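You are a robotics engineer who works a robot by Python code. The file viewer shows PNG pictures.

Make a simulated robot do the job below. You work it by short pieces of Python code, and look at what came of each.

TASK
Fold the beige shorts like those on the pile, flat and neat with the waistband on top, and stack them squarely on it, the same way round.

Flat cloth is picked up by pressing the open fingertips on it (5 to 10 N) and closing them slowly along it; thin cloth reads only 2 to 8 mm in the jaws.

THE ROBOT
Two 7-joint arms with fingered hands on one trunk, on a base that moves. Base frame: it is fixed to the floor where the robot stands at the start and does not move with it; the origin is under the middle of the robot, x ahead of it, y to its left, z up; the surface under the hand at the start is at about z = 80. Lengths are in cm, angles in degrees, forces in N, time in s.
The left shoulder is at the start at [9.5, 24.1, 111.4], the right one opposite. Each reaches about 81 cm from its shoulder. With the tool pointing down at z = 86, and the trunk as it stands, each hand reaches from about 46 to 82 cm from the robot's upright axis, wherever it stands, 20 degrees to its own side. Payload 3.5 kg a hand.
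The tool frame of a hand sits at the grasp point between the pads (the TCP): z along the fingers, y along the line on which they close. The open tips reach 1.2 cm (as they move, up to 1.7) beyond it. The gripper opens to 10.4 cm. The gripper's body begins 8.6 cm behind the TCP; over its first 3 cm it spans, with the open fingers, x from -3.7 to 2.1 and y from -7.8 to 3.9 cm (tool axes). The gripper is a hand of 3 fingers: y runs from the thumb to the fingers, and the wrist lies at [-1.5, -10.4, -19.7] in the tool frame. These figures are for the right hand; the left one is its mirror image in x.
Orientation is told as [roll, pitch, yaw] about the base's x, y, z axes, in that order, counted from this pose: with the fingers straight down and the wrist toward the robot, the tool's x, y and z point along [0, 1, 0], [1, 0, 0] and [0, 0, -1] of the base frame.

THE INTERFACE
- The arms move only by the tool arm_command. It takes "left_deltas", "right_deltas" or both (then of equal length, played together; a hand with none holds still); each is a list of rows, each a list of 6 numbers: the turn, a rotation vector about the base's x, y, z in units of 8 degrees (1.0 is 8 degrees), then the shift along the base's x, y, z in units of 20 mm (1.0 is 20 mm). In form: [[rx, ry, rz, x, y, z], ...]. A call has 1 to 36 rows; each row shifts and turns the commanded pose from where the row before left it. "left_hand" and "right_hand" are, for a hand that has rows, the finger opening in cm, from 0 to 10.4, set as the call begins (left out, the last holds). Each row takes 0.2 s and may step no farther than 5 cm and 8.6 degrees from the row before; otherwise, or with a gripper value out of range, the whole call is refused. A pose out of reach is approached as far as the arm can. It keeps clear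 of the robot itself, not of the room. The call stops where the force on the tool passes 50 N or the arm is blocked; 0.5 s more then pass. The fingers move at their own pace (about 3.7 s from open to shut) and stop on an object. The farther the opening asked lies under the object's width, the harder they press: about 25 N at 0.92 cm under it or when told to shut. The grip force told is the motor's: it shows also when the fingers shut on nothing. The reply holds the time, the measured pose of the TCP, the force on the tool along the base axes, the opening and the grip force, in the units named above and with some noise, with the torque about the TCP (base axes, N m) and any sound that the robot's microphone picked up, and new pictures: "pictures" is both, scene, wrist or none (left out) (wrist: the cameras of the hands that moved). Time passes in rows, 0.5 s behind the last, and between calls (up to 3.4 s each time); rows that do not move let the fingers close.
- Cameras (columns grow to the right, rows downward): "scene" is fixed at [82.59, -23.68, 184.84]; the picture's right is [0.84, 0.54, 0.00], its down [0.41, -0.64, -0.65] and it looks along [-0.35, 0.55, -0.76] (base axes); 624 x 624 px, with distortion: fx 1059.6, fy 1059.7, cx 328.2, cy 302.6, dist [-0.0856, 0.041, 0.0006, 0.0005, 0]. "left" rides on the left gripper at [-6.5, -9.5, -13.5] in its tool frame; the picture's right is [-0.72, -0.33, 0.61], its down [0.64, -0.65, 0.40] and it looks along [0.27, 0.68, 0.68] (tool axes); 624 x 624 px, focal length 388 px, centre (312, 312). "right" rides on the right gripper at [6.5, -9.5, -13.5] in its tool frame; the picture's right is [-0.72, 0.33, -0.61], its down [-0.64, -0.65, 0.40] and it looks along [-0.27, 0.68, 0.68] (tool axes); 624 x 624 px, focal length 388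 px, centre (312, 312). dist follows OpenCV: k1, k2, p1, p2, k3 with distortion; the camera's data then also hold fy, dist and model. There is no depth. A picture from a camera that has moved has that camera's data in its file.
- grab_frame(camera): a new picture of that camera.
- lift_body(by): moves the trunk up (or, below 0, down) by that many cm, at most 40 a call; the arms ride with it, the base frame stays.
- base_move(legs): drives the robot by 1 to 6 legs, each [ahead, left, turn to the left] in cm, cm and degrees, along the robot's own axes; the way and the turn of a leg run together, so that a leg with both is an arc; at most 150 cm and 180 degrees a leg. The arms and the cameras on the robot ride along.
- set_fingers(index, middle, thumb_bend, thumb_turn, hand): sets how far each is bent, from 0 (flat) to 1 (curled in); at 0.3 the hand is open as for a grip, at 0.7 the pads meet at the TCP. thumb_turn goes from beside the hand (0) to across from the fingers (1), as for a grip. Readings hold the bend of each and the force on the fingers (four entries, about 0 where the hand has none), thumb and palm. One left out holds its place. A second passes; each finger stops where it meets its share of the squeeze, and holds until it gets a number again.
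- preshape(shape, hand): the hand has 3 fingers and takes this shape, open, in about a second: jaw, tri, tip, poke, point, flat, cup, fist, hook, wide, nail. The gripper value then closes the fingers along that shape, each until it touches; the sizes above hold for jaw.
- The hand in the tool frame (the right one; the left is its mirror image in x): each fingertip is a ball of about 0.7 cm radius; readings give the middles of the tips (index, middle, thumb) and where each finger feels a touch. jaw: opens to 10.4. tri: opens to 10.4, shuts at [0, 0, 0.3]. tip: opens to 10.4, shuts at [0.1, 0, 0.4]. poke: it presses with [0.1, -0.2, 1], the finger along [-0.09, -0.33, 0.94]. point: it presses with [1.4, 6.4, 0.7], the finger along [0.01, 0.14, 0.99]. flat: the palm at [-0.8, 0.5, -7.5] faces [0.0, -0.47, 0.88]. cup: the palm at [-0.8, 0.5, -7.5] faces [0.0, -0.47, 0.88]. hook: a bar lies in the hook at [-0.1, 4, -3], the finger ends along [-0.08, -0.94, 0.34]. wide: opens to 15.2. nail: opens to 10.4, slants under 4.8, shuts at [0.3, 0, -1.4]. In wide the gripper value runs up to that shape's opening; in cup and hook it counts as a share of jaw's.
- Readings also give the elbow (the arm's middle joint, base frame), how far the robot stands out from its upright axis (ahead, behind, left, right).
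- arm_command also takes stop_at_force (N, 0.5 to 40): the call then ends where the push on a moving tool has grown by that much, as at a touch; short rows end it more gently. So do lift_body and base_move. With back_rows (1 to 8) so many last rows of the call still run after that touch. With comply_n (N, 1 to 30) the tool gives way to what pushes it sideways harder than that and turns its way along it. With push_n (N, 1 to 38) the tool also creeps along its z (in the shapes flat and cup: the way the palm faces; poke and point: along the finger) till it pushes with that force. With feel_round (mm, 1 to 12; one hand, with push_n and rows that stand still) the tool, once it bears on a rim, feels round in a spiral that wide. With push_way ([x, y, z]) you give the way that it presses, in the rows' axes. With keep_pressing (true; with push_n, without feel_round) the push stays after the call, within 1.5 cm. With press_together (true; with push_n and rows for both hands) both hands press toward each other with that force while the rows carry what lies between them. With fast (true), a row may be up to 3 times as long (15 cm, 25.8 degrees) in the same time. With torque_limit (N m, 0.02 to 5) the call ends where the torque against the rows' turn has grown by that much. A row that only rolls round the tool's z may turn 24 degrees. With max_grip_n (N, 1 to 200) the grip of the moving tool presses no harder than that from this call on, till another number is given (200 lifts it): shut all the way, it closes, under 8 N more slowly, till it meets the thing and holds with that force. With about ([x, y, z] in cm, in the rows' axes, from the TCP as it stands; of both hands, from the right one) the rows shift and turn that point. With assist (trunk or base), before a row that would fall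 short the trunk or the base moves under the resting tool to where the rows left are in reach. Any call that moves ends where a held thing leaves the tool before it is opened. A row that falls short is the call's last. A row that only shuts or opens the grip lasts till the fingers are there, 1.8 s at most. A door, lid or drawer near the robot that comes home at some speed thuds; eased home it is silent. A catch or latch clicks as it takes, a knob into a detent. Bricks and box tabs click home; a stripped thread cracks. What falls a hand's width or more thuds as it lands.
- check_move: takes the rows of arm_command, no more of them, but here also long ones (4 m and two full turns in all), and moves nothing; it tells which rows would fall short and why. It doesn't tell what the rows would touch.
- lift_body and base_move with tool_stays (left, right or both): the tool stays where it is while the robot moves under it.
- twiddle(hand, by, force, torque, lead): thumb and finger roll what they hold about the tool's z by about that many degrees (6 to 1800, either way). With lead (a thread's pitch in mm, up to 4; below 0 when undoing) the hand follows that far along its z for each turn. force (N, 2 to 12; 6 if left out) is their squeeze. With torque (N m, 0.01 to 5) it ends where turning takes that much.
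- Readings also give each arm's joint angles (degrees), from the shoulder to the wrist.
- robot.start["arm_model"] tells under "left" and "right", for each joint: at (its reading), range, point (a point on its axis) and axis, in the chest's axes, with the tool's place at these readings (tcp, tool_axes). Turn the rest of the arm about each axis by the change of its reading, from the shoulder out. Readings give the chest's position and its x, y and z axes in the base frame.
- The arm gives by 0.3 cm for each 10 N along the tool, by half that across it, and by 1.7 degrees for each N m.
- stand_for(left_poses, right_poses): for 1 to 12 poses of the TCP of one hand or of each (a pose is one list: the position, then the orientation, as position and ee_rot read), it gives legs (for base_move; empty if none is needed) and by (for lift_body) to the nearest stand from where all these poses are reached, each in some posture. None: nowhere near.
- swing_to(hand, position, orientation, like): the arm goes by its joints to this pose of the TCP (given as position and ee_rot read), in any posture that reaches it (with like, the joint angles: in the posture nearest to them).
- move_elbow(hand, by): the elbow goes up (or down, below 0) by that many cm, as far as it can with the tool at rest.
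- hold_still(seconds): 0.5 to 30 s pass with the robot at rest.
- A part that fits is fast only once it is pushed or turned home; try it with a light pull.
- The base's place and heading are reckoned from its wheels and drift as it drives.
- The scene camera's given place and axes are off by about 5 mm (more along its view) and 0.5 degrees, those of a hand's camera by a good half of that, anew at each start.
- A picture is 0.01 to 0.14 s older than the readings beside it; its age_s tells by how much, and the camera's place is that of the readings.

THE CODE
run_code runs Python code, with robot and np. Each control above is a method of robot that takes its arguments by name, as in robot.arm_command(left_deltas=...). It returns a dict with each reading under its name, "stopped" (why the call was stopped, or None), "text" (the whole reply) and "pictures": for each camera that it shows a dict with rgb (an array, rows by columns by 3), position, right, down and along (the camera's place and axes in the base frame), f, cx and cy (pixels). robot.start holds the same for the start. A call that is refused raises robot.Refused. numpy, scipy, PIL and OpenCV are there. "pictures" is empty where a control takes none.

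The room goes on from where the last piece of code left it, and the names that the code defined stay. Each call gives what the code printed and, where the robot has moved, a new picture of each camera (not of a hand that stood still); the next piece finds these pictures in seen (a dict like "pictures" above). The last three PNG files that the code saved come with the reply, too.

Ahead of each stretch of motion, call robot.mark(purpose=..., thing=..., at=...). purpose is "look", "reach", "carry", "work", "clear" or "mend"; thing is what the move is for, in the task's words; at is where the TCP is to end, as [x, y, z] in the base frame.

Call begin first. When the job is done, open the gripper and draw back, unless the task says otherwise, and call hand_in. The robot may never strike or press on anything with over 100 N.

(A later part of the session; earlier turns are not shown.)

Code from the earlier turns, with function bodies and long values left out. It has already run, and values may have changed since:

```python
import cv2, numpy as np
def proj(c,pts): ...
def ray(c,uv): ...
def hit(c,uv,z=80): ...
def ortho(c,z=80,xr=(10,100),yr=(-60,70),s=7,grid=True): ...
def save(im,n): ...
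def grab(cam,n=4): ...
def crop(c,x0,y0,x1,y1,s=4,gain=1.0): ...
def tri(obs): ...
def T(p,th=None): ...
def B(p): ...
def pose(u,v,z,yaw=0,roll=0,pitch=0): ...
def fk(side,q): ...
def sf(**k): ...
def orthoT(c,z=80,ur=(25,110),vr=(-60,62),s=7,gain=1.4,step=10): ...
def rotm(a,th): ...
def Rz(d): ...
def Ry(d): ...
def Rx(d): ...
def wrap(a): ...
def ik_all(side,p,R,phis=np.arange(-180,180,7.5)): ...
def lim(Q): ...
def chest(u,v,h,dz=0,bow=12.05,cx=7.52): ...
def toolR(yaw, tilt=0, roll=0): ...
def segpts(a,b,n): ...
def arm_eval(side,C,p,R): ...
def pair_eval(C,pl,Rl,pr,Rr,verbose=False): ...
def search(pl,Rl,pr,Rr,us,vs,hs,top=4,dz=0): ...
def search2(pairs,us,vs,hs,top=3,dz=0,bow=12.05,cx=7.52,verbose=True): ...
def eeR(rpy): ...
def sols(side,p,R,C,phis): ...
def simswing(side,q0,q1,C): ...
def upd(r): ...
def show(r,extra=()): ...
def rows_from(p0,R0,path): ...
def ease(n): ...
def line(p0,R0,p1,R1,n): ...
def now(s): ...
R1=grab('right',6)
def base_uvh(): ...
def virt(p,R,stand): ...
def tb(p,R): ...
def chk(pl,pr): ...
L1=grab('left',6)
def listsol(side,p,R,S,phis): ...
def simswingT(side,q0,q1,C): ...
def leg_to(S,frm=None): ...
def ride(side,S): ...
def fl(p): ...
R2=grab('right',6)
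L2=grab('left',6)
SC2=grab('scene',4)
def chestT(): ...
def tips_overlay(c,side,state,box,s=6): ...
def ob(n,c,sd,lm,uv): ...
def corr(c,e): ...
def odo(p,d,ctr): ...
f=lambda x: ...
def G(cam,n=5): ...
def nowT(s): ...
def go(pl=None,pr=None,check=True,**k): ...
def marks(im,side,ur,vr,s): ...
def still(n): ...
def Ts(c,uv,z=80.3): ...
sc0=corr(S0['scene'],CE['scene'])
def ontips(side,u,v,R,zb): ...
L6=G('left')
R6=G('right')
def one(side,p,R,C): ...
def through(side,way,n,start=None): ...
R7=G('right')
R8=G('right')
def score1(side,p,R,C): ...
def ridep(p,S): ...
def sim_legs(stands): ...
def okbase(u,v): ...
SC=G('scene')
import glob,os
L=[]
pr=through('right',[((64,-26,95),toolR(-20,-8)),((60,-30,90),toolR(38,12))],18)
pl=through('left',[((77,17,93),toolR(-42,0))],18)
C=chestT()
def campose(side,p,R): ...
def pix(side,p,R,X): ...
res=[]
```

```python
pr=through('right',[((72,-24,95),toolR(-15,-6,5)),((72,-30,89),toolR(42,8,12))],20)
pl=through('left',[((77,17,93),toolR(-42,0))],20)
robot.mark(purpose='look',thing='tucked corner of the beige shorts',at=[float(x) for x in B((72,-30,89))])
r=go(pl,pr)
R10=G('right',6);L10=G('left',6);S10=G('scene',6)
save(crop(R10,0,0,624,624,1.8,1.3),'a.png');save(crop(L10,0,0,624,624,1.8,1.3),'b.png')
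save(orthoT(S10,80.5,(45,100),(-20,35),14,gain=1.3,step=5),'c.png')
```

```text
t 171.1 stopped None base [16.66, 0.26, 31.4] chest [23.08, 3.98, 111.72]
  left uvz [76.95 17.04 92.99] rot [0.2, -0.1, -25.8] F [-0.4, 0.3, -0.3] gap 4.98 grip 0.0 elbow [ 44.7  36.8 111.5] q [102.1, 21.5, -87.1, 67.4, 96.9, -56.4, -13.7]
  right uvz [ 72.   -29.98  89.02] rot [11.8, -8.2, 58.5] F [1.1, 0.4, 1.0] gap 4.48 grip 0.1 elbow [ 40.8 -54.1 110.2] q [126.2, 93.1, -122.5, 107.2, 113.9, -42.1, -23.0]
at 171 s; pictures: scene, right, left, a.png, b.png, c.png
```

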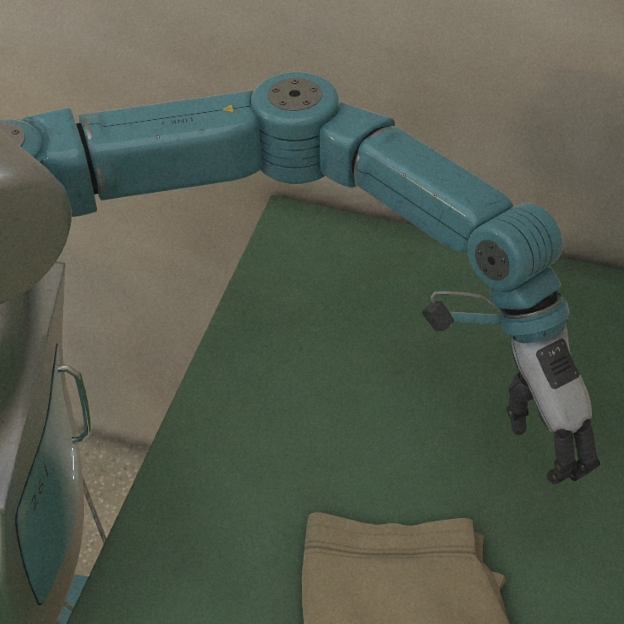

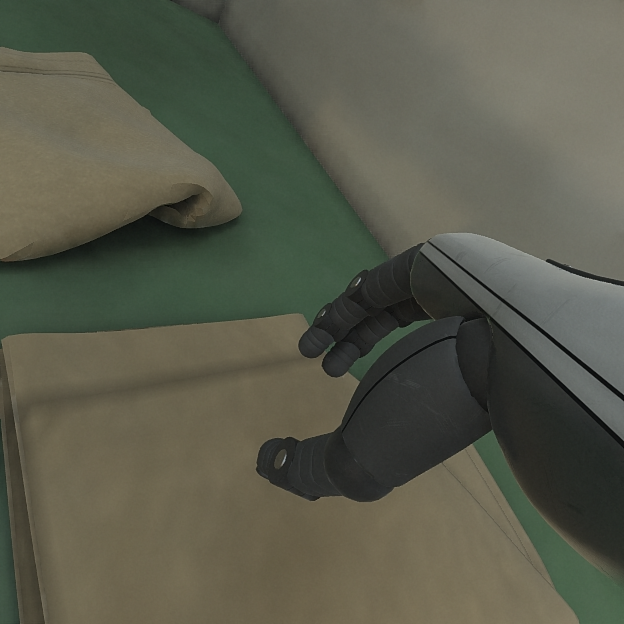

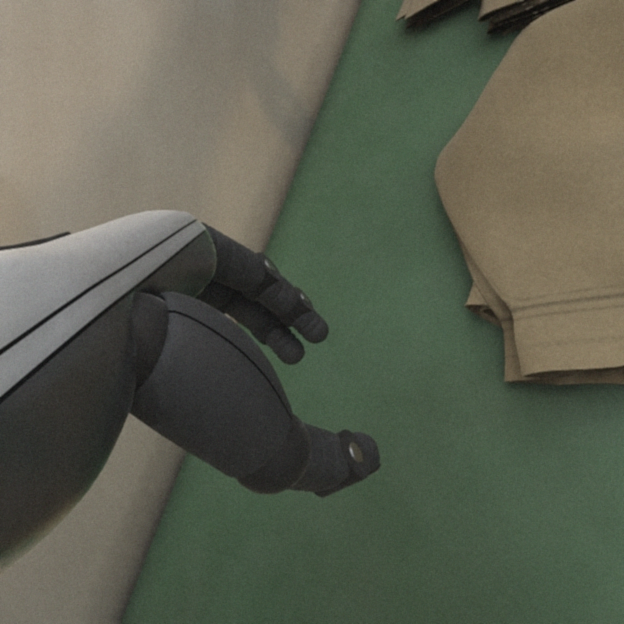

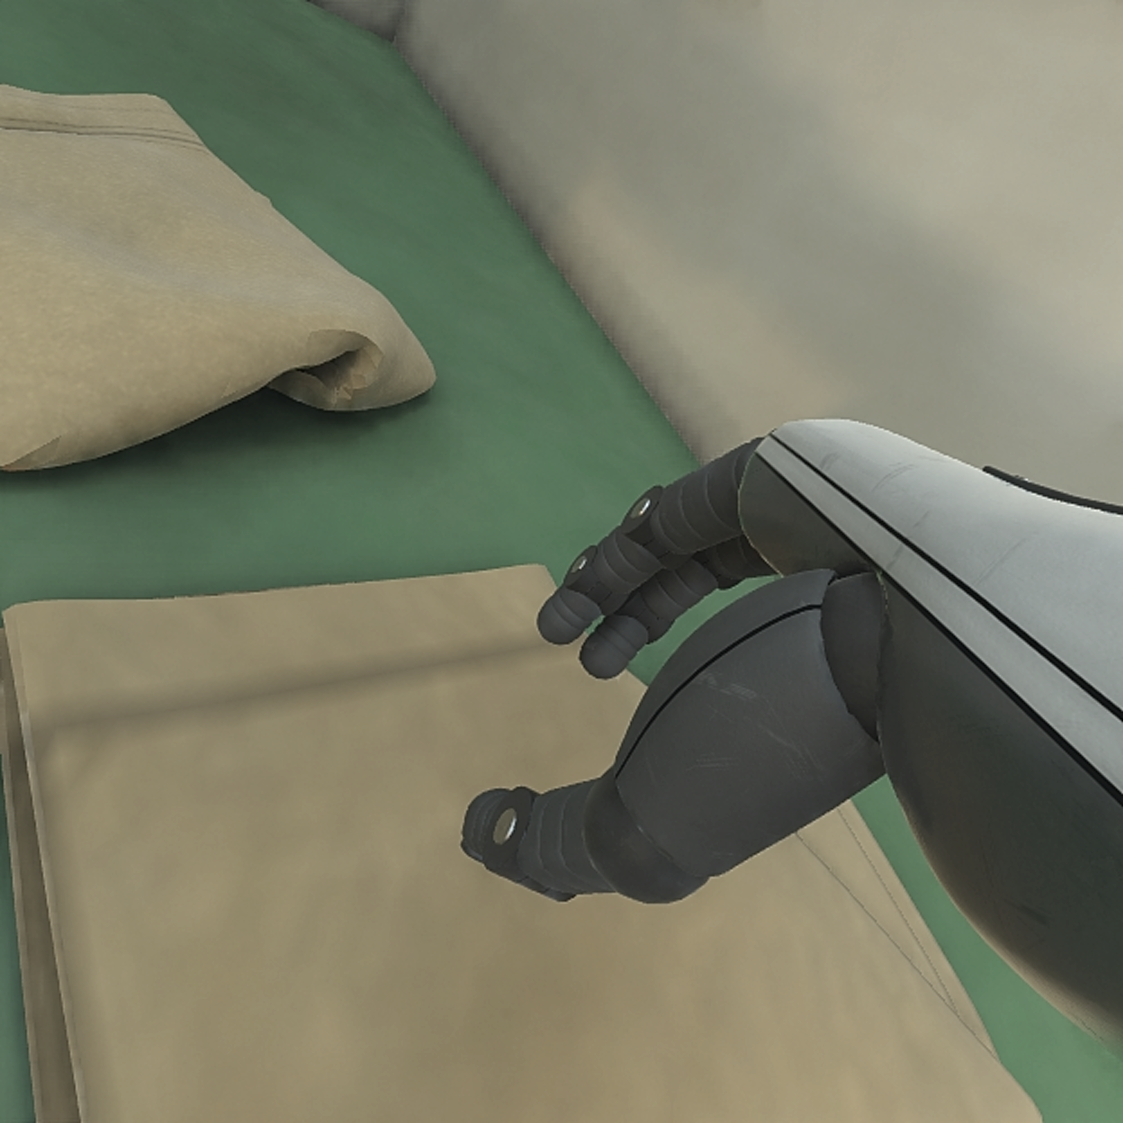

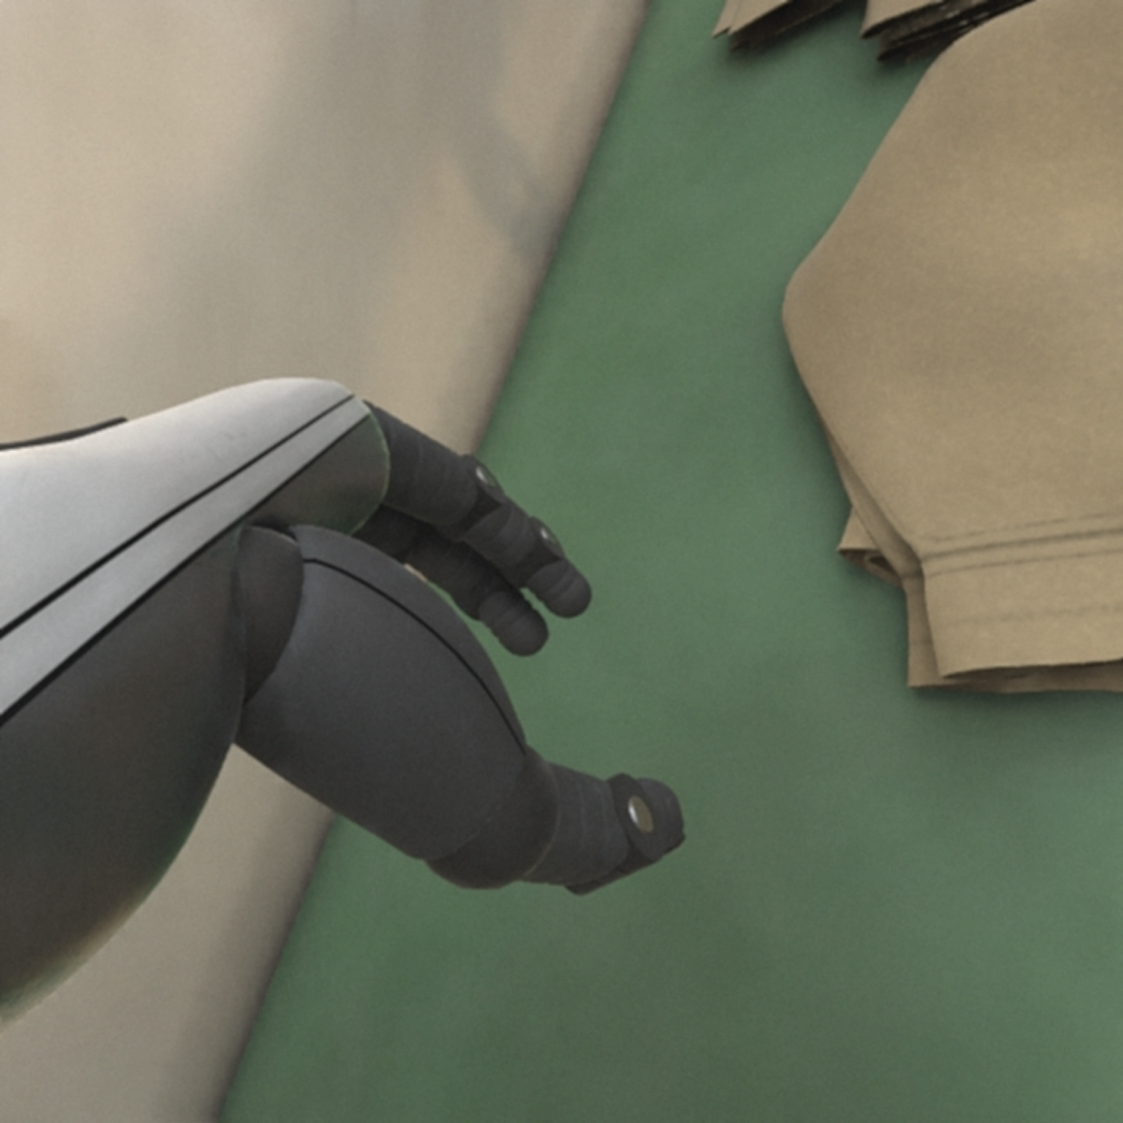

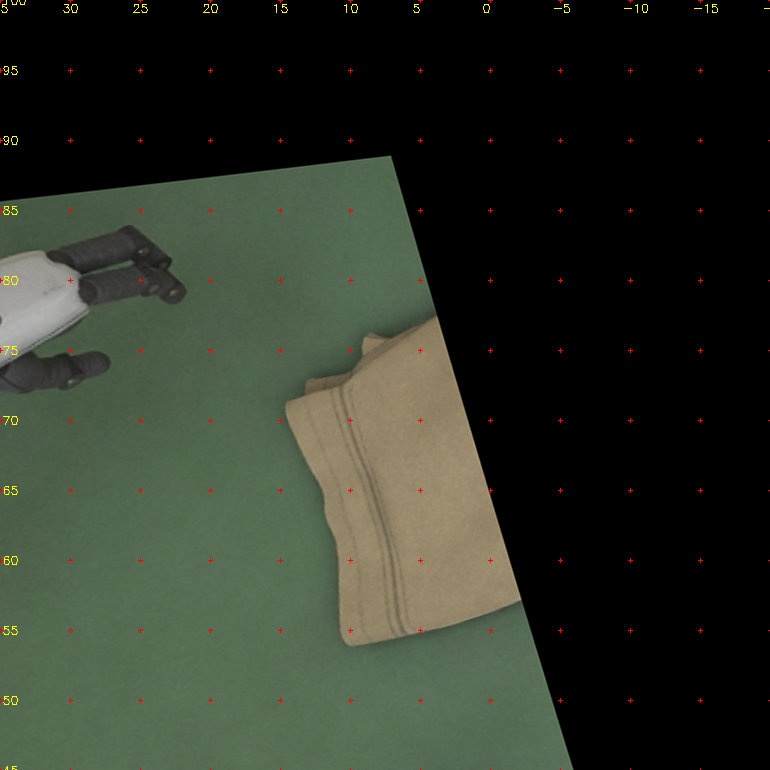

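```python
save(crop(R10,110,150,260,260,9,1.7),'a.png')
save(crop(L10,430,220,560,400,6,1.5),'b.png')
for px in [(242,211),(185,228),(150,213),(200,188),(20,260),(160,205)]:
    print(px,Ts(R10,px,80.3).round(1),Ts(R10,px,82).round(1),Ts(R10,px,85).round(1))
print(T(R10['position']))
```

```text
(242, 211) [82.8 -5.6 80.3] [81.1 -7.8 82. ] [ 78.1 -11.8  85. ]
(185, 228) [75.5 -9.1 80.3] [ 74.4 -11.1  82. ] [ 72.4 -14.6  85. ]
(150, 213) [72.9 -7.5 80.3] [71.9 -9.6 82. ] [ 70.3 -13.4  85. ]
(200, 188) [79.1 -2.7 80.3] [77.7 -5.2 82. ] [75.2 -9.6 85. ]
(20, 260) [ 63.3 -13.5  80.3] [ 63.1 -15.2  82. ] [ 62.8 -18.1  85. ]
(160, 205) [74.1 -6.3 80.3] [73.  -8.5 82. ] [ 71.2 -12.4  85. ]
[ 60.72429718 -34.90558172 102.40805452]
at 171 s; pictures: a.png, b.png
```

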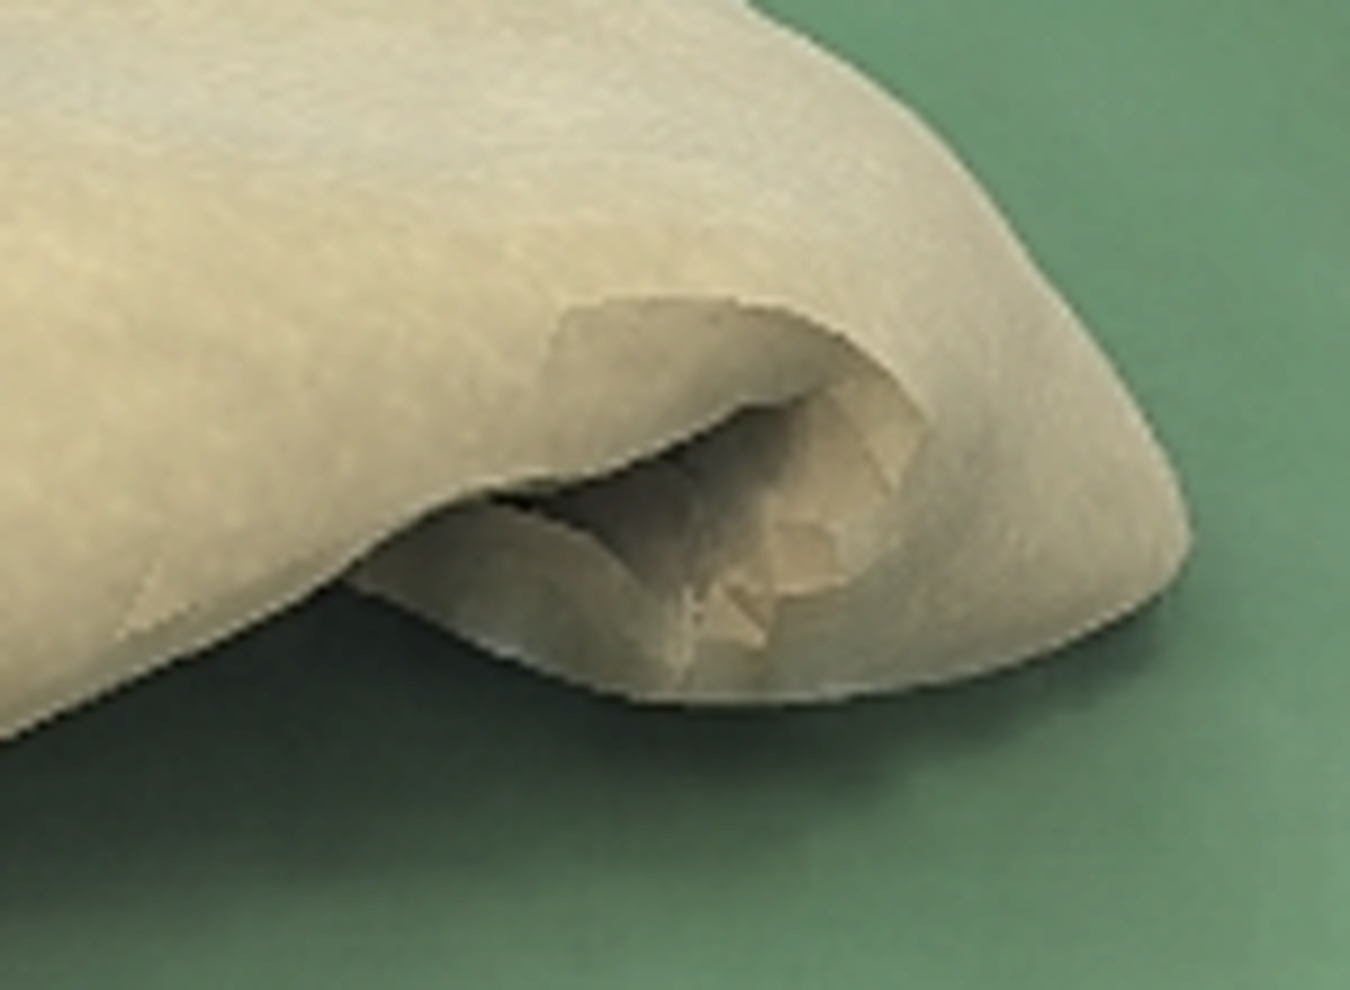

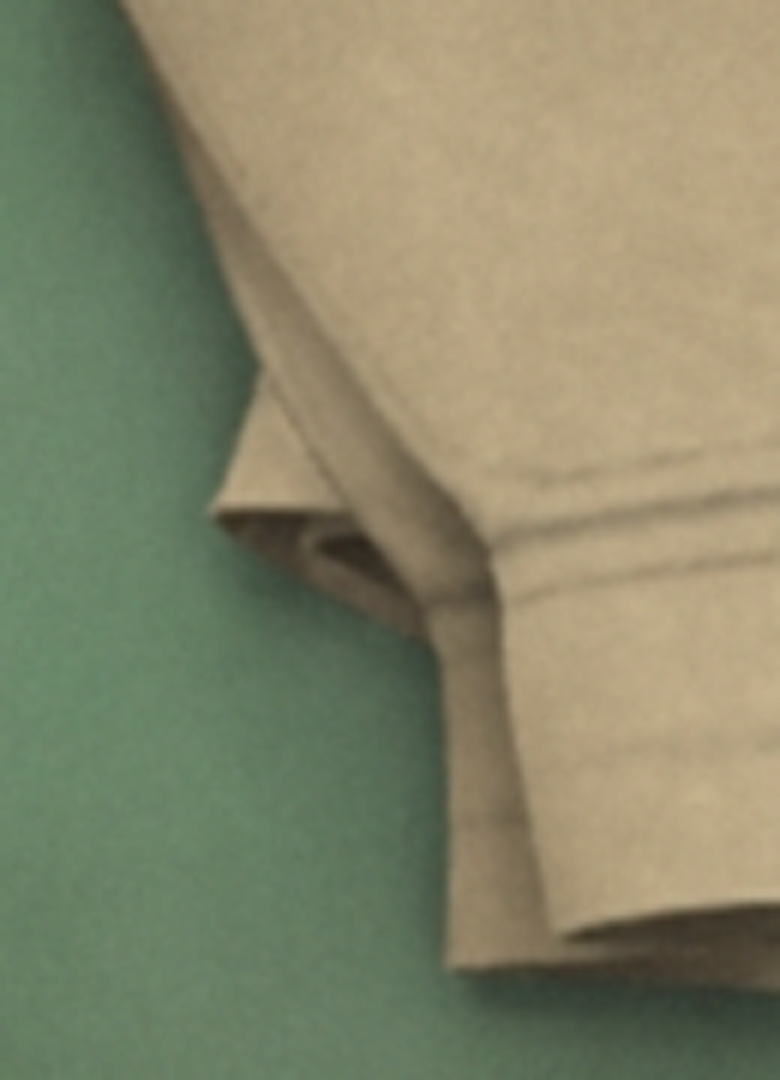

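```python
ims=[]
for c_ in (sc0,SC2,SC):
    ims.append(orthoT(c_,80.3,(30,100),(-25,58),7,gain=1.4,step=10))
save(np.hstack(ims),'a.png')
ims=[crop(c_,0,0,624,624,0.8,1.3) for c_ in (R1,L1,R2,L2,R6,L6,R7,R8)]
save(np.vstack([np.hstack(ims[:4]),np.hstack(ims[4:])]),'b.png')
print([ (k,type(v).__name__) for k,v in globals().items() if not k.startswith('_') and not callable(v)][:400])
```

```text
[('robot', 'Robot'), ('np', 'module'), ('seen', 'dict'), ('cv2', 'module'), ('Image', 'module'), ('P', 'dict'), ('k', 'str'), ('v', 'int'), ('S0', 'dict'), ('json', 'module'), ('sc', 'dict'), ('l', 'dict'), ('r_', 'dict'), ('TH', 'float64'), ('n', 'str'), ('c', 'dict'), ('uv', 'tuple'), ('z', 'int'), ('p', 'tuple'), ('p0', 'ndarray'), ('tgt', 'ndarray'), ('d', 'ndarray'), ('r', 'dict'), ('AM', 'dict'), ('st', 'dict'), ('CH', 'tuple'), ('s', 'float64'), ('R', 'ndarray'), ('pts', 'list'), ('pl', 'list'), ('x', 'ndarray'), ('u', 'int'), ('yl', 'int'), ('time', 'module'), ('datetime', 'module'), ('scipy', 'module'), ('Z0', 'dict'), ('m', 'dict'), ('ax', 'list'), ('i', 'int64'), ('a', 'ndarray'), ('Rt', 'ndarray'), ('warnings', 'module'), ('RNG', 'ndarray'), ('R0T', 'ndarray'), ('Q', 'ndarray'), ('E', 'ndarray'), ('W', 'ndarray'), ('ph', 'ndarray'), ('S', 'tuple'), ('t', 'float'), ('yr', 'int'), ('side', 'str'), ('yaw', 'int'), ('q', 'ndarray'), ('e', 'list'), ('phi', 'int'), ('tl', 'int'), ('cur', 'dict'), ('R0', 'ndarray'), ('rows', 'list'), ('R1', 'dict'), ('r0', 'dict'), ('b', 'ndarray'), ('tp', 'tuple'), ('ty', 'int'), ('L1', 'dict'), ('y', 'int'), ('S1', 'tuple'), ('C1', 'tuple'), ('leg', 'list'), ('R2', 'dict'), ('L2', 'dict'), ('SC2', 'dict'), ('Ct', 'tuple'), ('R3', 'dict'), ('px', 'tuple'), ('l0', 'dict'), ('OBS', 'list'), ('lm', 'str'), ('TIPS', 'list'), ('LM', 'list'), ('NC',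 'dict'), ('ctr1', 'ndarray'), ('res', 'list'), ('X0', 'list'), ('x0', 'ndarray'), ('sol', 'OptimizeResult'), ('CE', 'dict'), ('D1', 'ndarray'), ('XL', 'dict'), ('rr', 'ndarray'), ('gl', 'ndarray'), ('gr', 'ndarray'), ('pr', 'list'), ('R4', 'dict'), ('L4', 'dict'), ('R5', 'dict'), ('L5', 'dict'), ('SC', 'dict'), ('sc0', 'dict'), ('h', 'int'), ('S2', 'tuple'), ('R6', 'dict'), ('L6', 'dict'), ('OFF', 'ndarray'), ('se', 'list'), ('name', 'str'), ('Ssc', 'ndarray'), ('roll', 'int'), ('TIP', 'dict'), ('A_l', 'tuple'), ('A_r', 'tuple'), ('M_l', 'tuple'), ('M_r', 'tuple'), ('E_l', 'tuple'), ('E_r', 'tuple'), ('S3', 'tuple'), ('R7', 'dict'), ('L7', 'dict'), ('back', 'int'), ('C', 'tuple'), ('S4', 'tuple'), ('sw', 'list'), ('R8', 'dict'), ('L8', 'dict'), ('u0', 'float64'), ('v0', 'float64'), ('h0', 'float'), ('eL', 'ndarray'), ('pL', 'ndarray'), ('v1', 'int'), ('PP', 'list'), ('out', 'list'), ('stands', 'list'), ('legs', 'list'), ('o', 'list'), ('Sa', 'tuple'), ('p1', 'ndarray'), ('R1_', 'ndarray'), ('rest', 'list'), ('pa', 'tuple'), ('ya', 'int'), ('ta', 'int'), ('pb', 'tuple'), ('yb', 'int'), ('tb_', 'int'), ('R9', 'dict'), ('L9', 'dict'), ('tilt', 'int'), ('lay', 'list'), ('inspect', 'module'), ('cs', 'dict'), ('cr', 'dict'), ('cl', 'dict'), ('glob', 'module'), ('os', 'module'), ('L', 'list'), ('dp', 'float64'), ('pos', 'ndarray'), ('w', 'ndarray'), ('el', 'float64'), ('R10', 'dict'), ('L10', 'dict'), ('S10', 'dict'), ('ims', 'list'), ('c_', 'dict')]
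at 171 s; pictures: a.png, b.png
```

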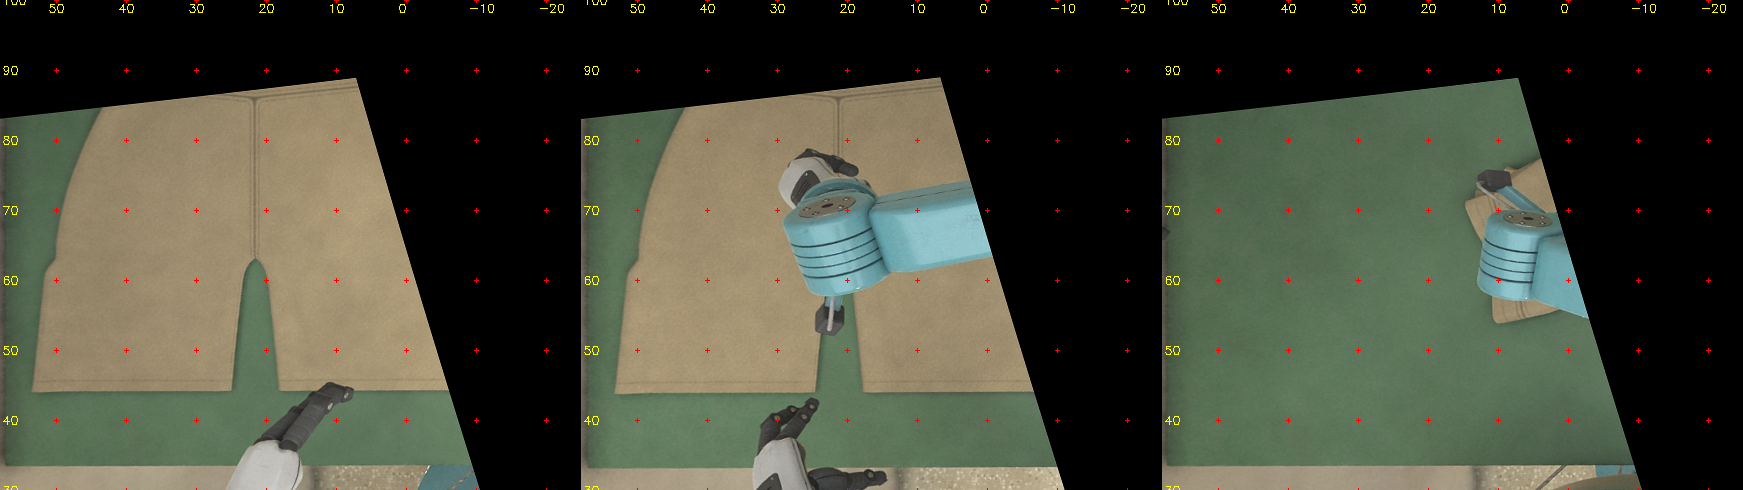

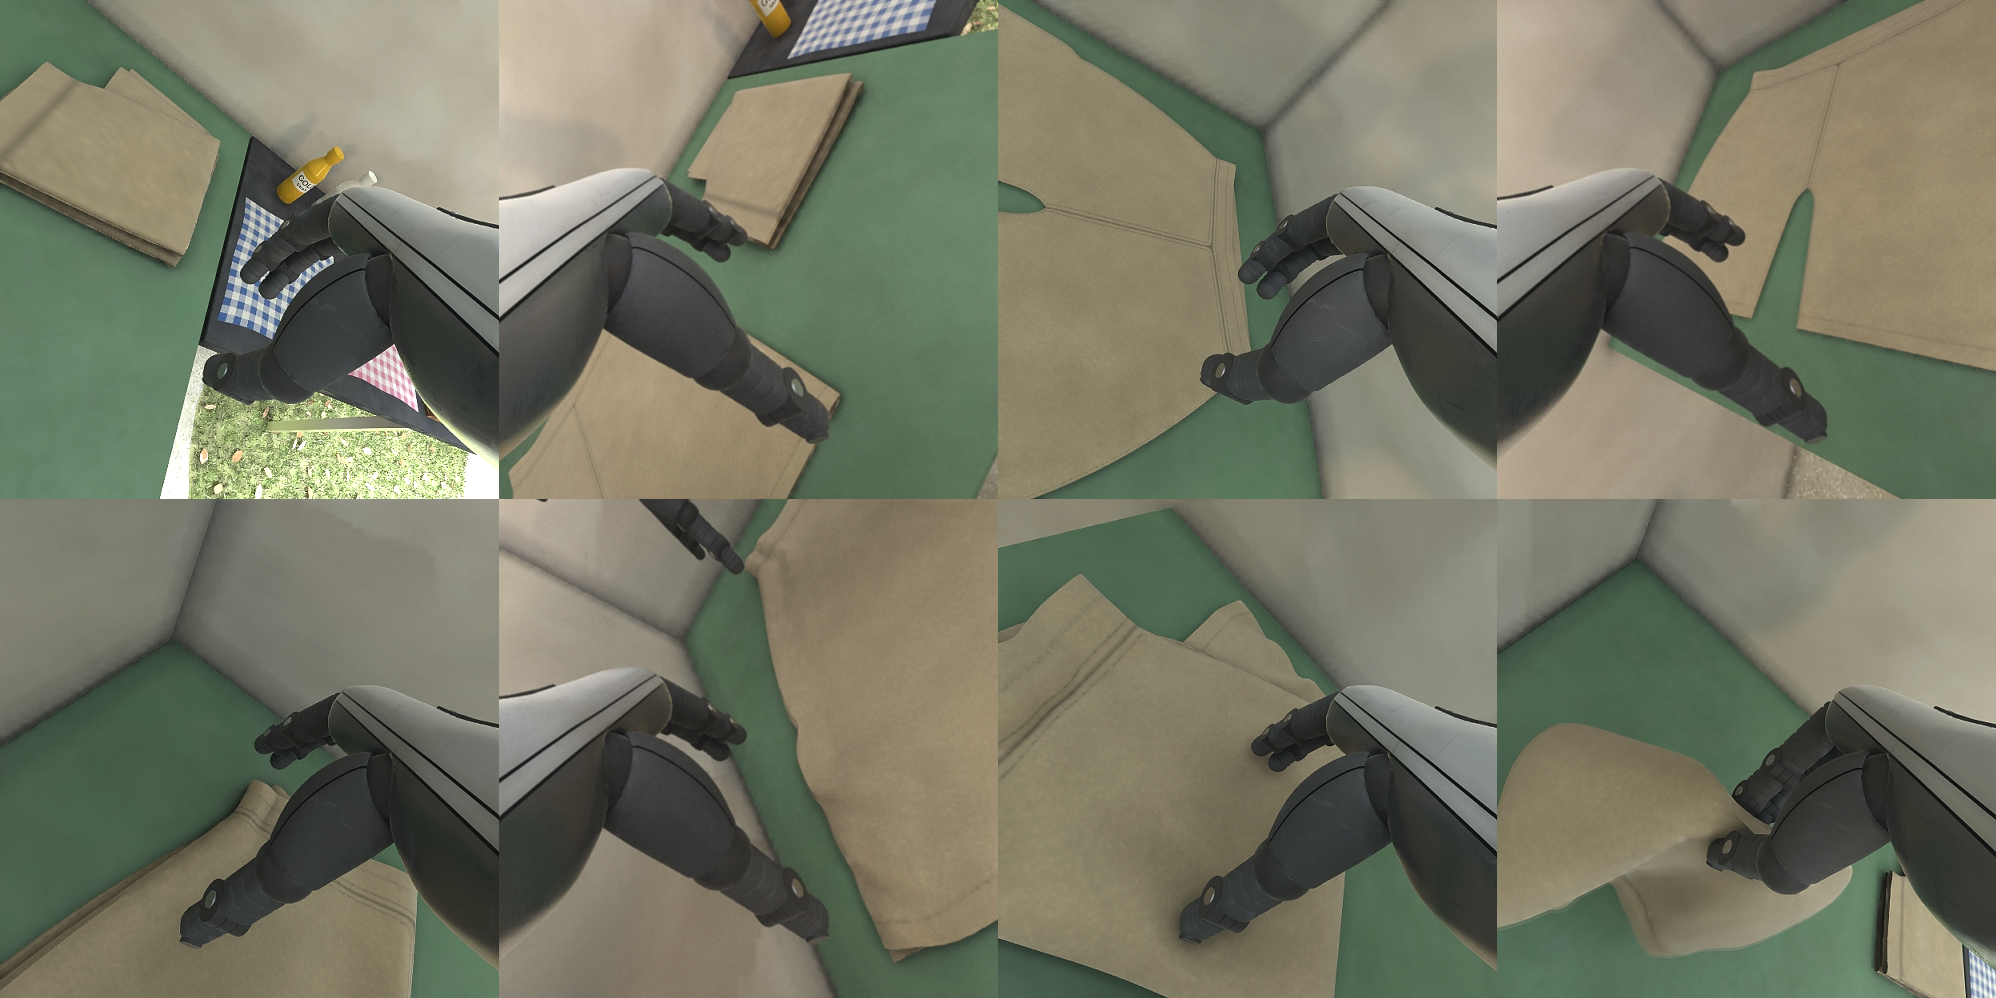

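```python
def pairpose(mid,yaw,sep,tilt,psi=10,rho=7,dl=0):
    "both hands about a middle point; returns pl,Rl,pr,Rr"
    F=Rz(yaw)@Ry(-tilt);mid=np.array(mid,float)
    return (mid+F@np.array([dl,sep/2,0]),F@toolR(-psi,0,-rho),mid+F@np.array([0,-sep/2,0]),F@toolR(psi,0,rho))
pin=pairpose((61,-3.7,82),18,14.4,7);up=pairpose((62,-3.7,114),18,14.4,7);midp=pairpose((61,-3.7,98),18,14.4,7)
print(campose('left',*pin[:2])[0].round(1),campose('right',*pin[2:])[0].round(1))
search2([pin,midp,up],[0,3,6,9,12],[-20,-15,-10,-5],[5,15,20],top=12)
lay=[pairpose((92,-38,112),0,14.4,20),pairpose((80,-38,98),0,14.4,25),pairpose((66,-38,85),0,14.4,30)]
search2(lay,[8,10,12,14,16,18],[-38,-34,-30,-26,-22],[-20,-10,0],top=12)
```

```text
[48.5 -3.4 94.8] [ 51.  -11.3  94.8]
[(2.2, 0.0, -15.0, 5.0), (2.2, 6.0, -15.0, 5.0), (2.2, 12.0, -5.0, 15.0), (2.2, 12.0, -5.0, 5.0), (2.2, 12.0, -15.0, 5.0), (2.2, 12.0, -20.0, 20.0), (2.2, 9.0, -5.0, 5.0), (2.2, 9.0, -15.0, 15.0), (2.2, 9.0, -15.0, 5.0), (2.2, 6.0, -5.0, 20.0), (2.2, 3.0, -15.0, 5.0), (2.2, 12.0, -10.0, 20.0)]
   L [ 86.  38. -91. 104.  32. -67.  84.] phi 90.0 body 13.6 wall 23.3 tab 14.6 d 40.3
   R [ 88.  21. -91.  83.  47. -48.  55.] phi 90.0 body 11.1 wall 41.8 tab 14.6 d 47.4
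   arms 2.2
   L [ 98.  38. -75. 108.  50. -83.  72.] phi 82.5 body 13.6 wall 23.1 tab 24.1 d 39.0
   R [ 99.  22. -76.  86.  60. -66.  45.] phi 82.5 body 11.1 wall 41.8 tab 24.4 d 46.3
   arms 2.2
   L [117.  31. -71.  91.  67. -91.  61.] phi 82.5 body 11.9 wall 26.2 tab 30.0 d 44.8
   R [116.  14. -71.  68.  75. -76.  34.] phi 82.5 body 8.9 wall 40.8 tab 30.0 d 51.3
   arms 2.2
[(2.2, 18.0, -26.0, -10.0), (2.2, 16.0, -22.0, -10.0), (2.2, 16.0, -26.0, -10.0), (2.2, 16.0, -30.0, 0.0), (2.2, 16.0, -30.0, -10.0), (2.2, 14.0, -34.0, 0.0), (2.2, 18.0, -22.0, -10.0), (1.7, 18.0, -26.0, 0.0), (0.8, 16.0, -26.0, 0.0), (0.8, 18.0, -22.0, 0.0), (0.6, 12.0, -38.0, 0.0), (-99.0, 18.0, -22.0, -20.0)]
   L [112.  16. -74.  65.  50. -70.  51.] phi 82.5 body 9.5 wall 19.2 tab 26.8 d 52.0
   R [111.  11. -69.  47.  69. -57.  17.] phi 75.0 body 8.7 wall 19.2 tab 26.8 d 55.4
   arms 2.2
   L [ 98.  28. -85. 110.  27. -82.  83.] phi 90.0 body 12.2 wall 32.4 tab 23.6 d 38.0
   R [100.  39. -87. 105.  39. -51.  63.] phi 90.0 body 13.8 wall 32.4 tab 25.2 d 39.9
   arms 2.2
   L [  66.   24.  -90.  129.  -13. -102.   87.] phi 75.0 body 6.2 wall 39.0 tab 8.4 d 30.4
   R [ 21.  29. -31. 133.   6. -60.  29.] phi 37.5 body 9.9 wall 47.5 tab 6.7 d 28.7
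   arms 2.2
at 171 s; pictures: none, as the robot has not moved
```

```python
for S in [base_uvh(),(12,-6,15),(9,-7,15),(9,-9,12)]:
    print(np.round(S,1))
    for p in (pin,up): print('  score',round(pair_eval(chest(*S),*p,True),1))
hov=pairpose((59.5,-4.2,88),18,14.4,7)
pl=through('left',[((66,10,93),toolR(-12,4,-4)),hov[:2]],18)
pr=through('right',[((66,-20,92),toolR(34,7,9)),hov[2:]],18)
chk(pl,pr)
```

```text
[16.1 -4.4 15.2]
   L [ 77.  14. -93. 122.  21. -96.  97.] phi 82.5 body 6.9 wall 18.6 tab 12.7 d 33.4
   R [ 35.  58. -44. 140.  26. -71.  56.] phi 67.5 body 14.2 wall 41.8 tab 9.7 d 25.5
   arms 2.2
  score 2.1
   L [ 119.    9.  -64.  109.   70. -108.   88.] phi 97.5 body 1.2 wall 20.6 tab 30.0 d 38.4
   R [121.  58. -64. 126.  89. -89.  59.] phi 75.0 body 9.3 wall 40.8 tab 27.2 d 31.5
   arms 2.2
  score 1.2
[12 -6 15]
   L [ 85.  16. -96. 115.  26. -86.  98.] phi 90.0 body 10.1 wall 19.0 tab 14.6 d 36.0
   R [ 45.  54. -50. 131.  30. -69.  53.] phi 67.5 body 15.0 wall 41.8 tab 10.0 d 29.5
   arms 2.2
  score 2.2
   L [126.  13. -75. 103.  74. -95.  83.] phi 105.0 body 5.4 wall 20.5 tab 30.0 d 40.7
   R [118.  53. -65. 118.  84. -88.  54.] phi 75.0 body 12.8 wall 40.8 tab 27.0 d 35.0
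   arms 2.2
  score 2.2
[ 9 -7 15]
   L [ 85.  16. -95. 110.  27. -81.  94.] phi 90.0 body 10.2 wall 19.7 tab 14.6 d 38.2
   R [ 50.  51. -52. 124.  33. -67.  51.] phi 67.5 body 14.8 wall 41.8 tab 10.3 d 32.4
   arms 2.2
  score 2.2
   L [121.  12. -71.  97.  69. -96.  77.] phi 97.5 body 8.2 wall 21.8 tab 30.0 d 42.8
   R [126.  52. -78. 111.  86. -80.  51.] phi 82.5 body 14.7 wall 40.8 tab 27.6 d 37.6
   arms 2.2
  score 2.2
[ 9 -9 12]
   L [ 85.  24. -94. 115.  27. -81.  94.] phi 90.0 body 11.6 wall 19.7 tab 14.6 d 36.3
   R [ 65.  47. -69. 120.  33. -64.  59.] phi 75.0 body 14.6 wall 41.8 tab 12.7 d 34.2
   arms 2.2
  score 2.2
   L [122.  20. -73. 102.  72. -95.  77.] phi 97.5 body 8.9 wall 21.6 tab 30.0 d 41.0
   R [120.  43. -72. 107.  82. -83.  52.] phi 82.5 body 13.7 wall 40.8 tab 27.4 d 39.2
   arms 2.2
  score 2.2
right hand would fall short: row 14, 15, 16, 18 (row 14: joint 4 at its end (1 is at the shoulder); short by 1.2 cm and 1.0 degrees; the last pose is in reach with the trunk moved by 5.0 cm; with assist the robot looks for a place from which the rows are in reach)
at 171 s; pictures: scene
```

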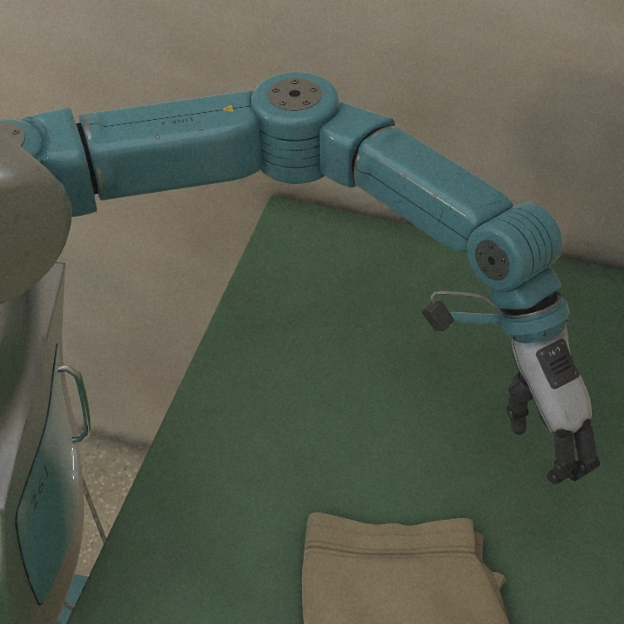

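```python
S5=(8,-10,12)
print(ride('left',S5),ride('right',S5),leg_to(S5))
robot.mark(purpose='reach',thing='near edge of the folded beige shorts',at=[float(x) for x in B(hov[2])])
r=upd(robot.base_move(legs=[leg_to(S5)]));show(r);print(base_uvh())
pl=through('left',[hov[:2]],16)
pr=through('right',[((61,-22,90),toolR(32,7,9)),hov[2:]],16)
chk(pl,pr)
```

```text
[69.97961881  8.00505906 92.99      ] [ 62.40950277 -38.65995828  89.02      ] [-9.163109693231284, -3.5472407550196197, -3.1999999999999993]
t 172.5 stopped None base [10.62, -7.2, 28.4] chest [17.18, -3.96, 111.72]
  left uvz [70.09  8.15 93.02] rot [0.3, -0.1, -28.9] F [-0.4, -0.2, 0.0] gap 4.98 grip 0.1 elbow [ 39.   29.6 111.5] q [102.1, 21.4, -87.1, 67.3, 96.8, -56.4, -13.7]
  right uvz [ 62.54 -38.44  89.05] rot [12.0, -8.0, 55.3] F [1.0, 0.2, 0.4] gap 4.48 grip 0.0 elbow [ 30.2 -60.9 110.2] q [126.2, 93.0, -122.4, 107.3, 113.7, -42.3, -22.5]
(np.float64(8.189582978406683), np.float64(-9.877000083010605), 12.2)
every row is in reach
at 172 s; pictures: scene, right, left
```

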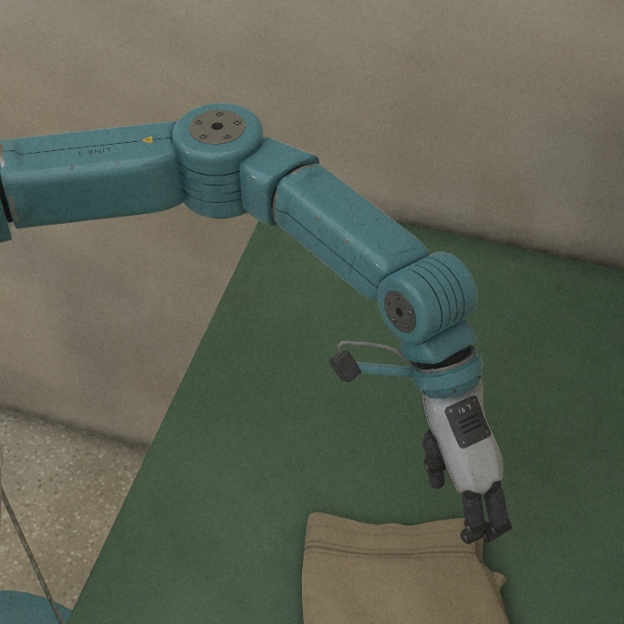

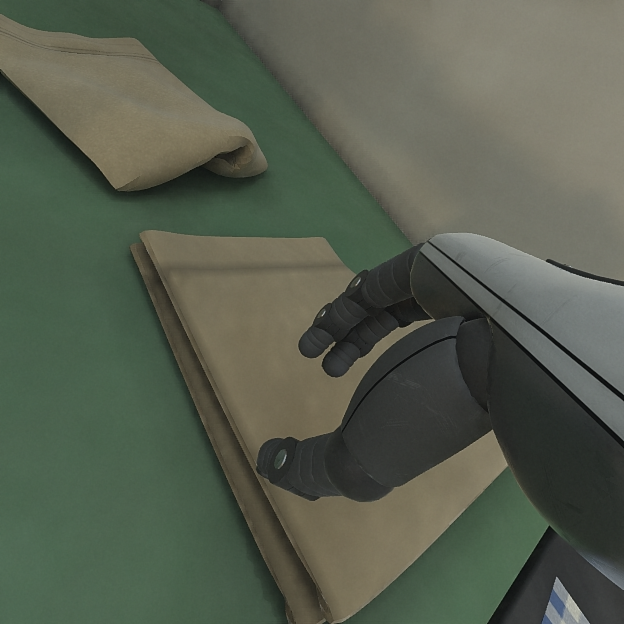

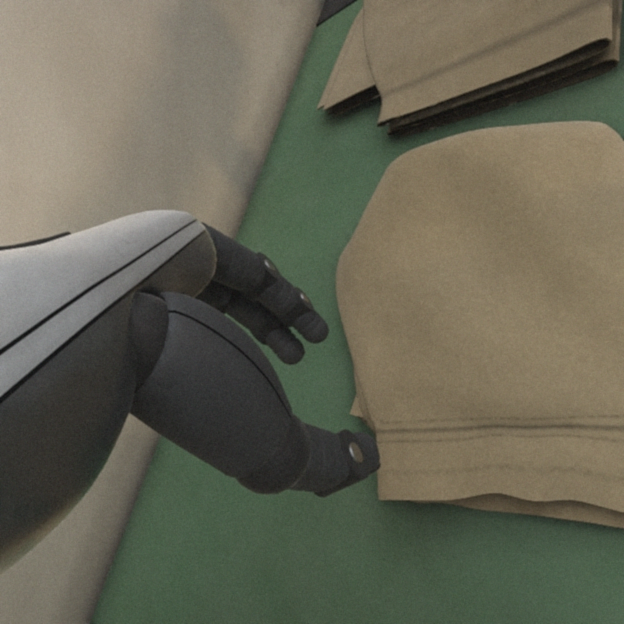

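```python
R11=G('right',6);L11=G('left',6)
save(crop(R11,0,0,312,312,4,1.5),'a.png')
save(crop(L11,300,0,624,200,4,1.4),'b.png')
a=orthoT(R11,82.7,(50,100),(-55,20),10,gain=1.3,step=5);b=orthoT(L11,82.7,(50,100),(-55,20),10,gain=1.3,step=5)
c_=orthoT(R11,80.5,(50,100),(-55,20),10,gain=1.3,step=5);d_=orthoT(L11,80.5,(50,100),(-55,20),10,gain=1.3,step=5)
save(np.vstack([np.hstack([a,b]),np.hstack([c_,d_])]),'c.png')
```

```text
at 172 s; pictures: a.png, b.png, c.png
```

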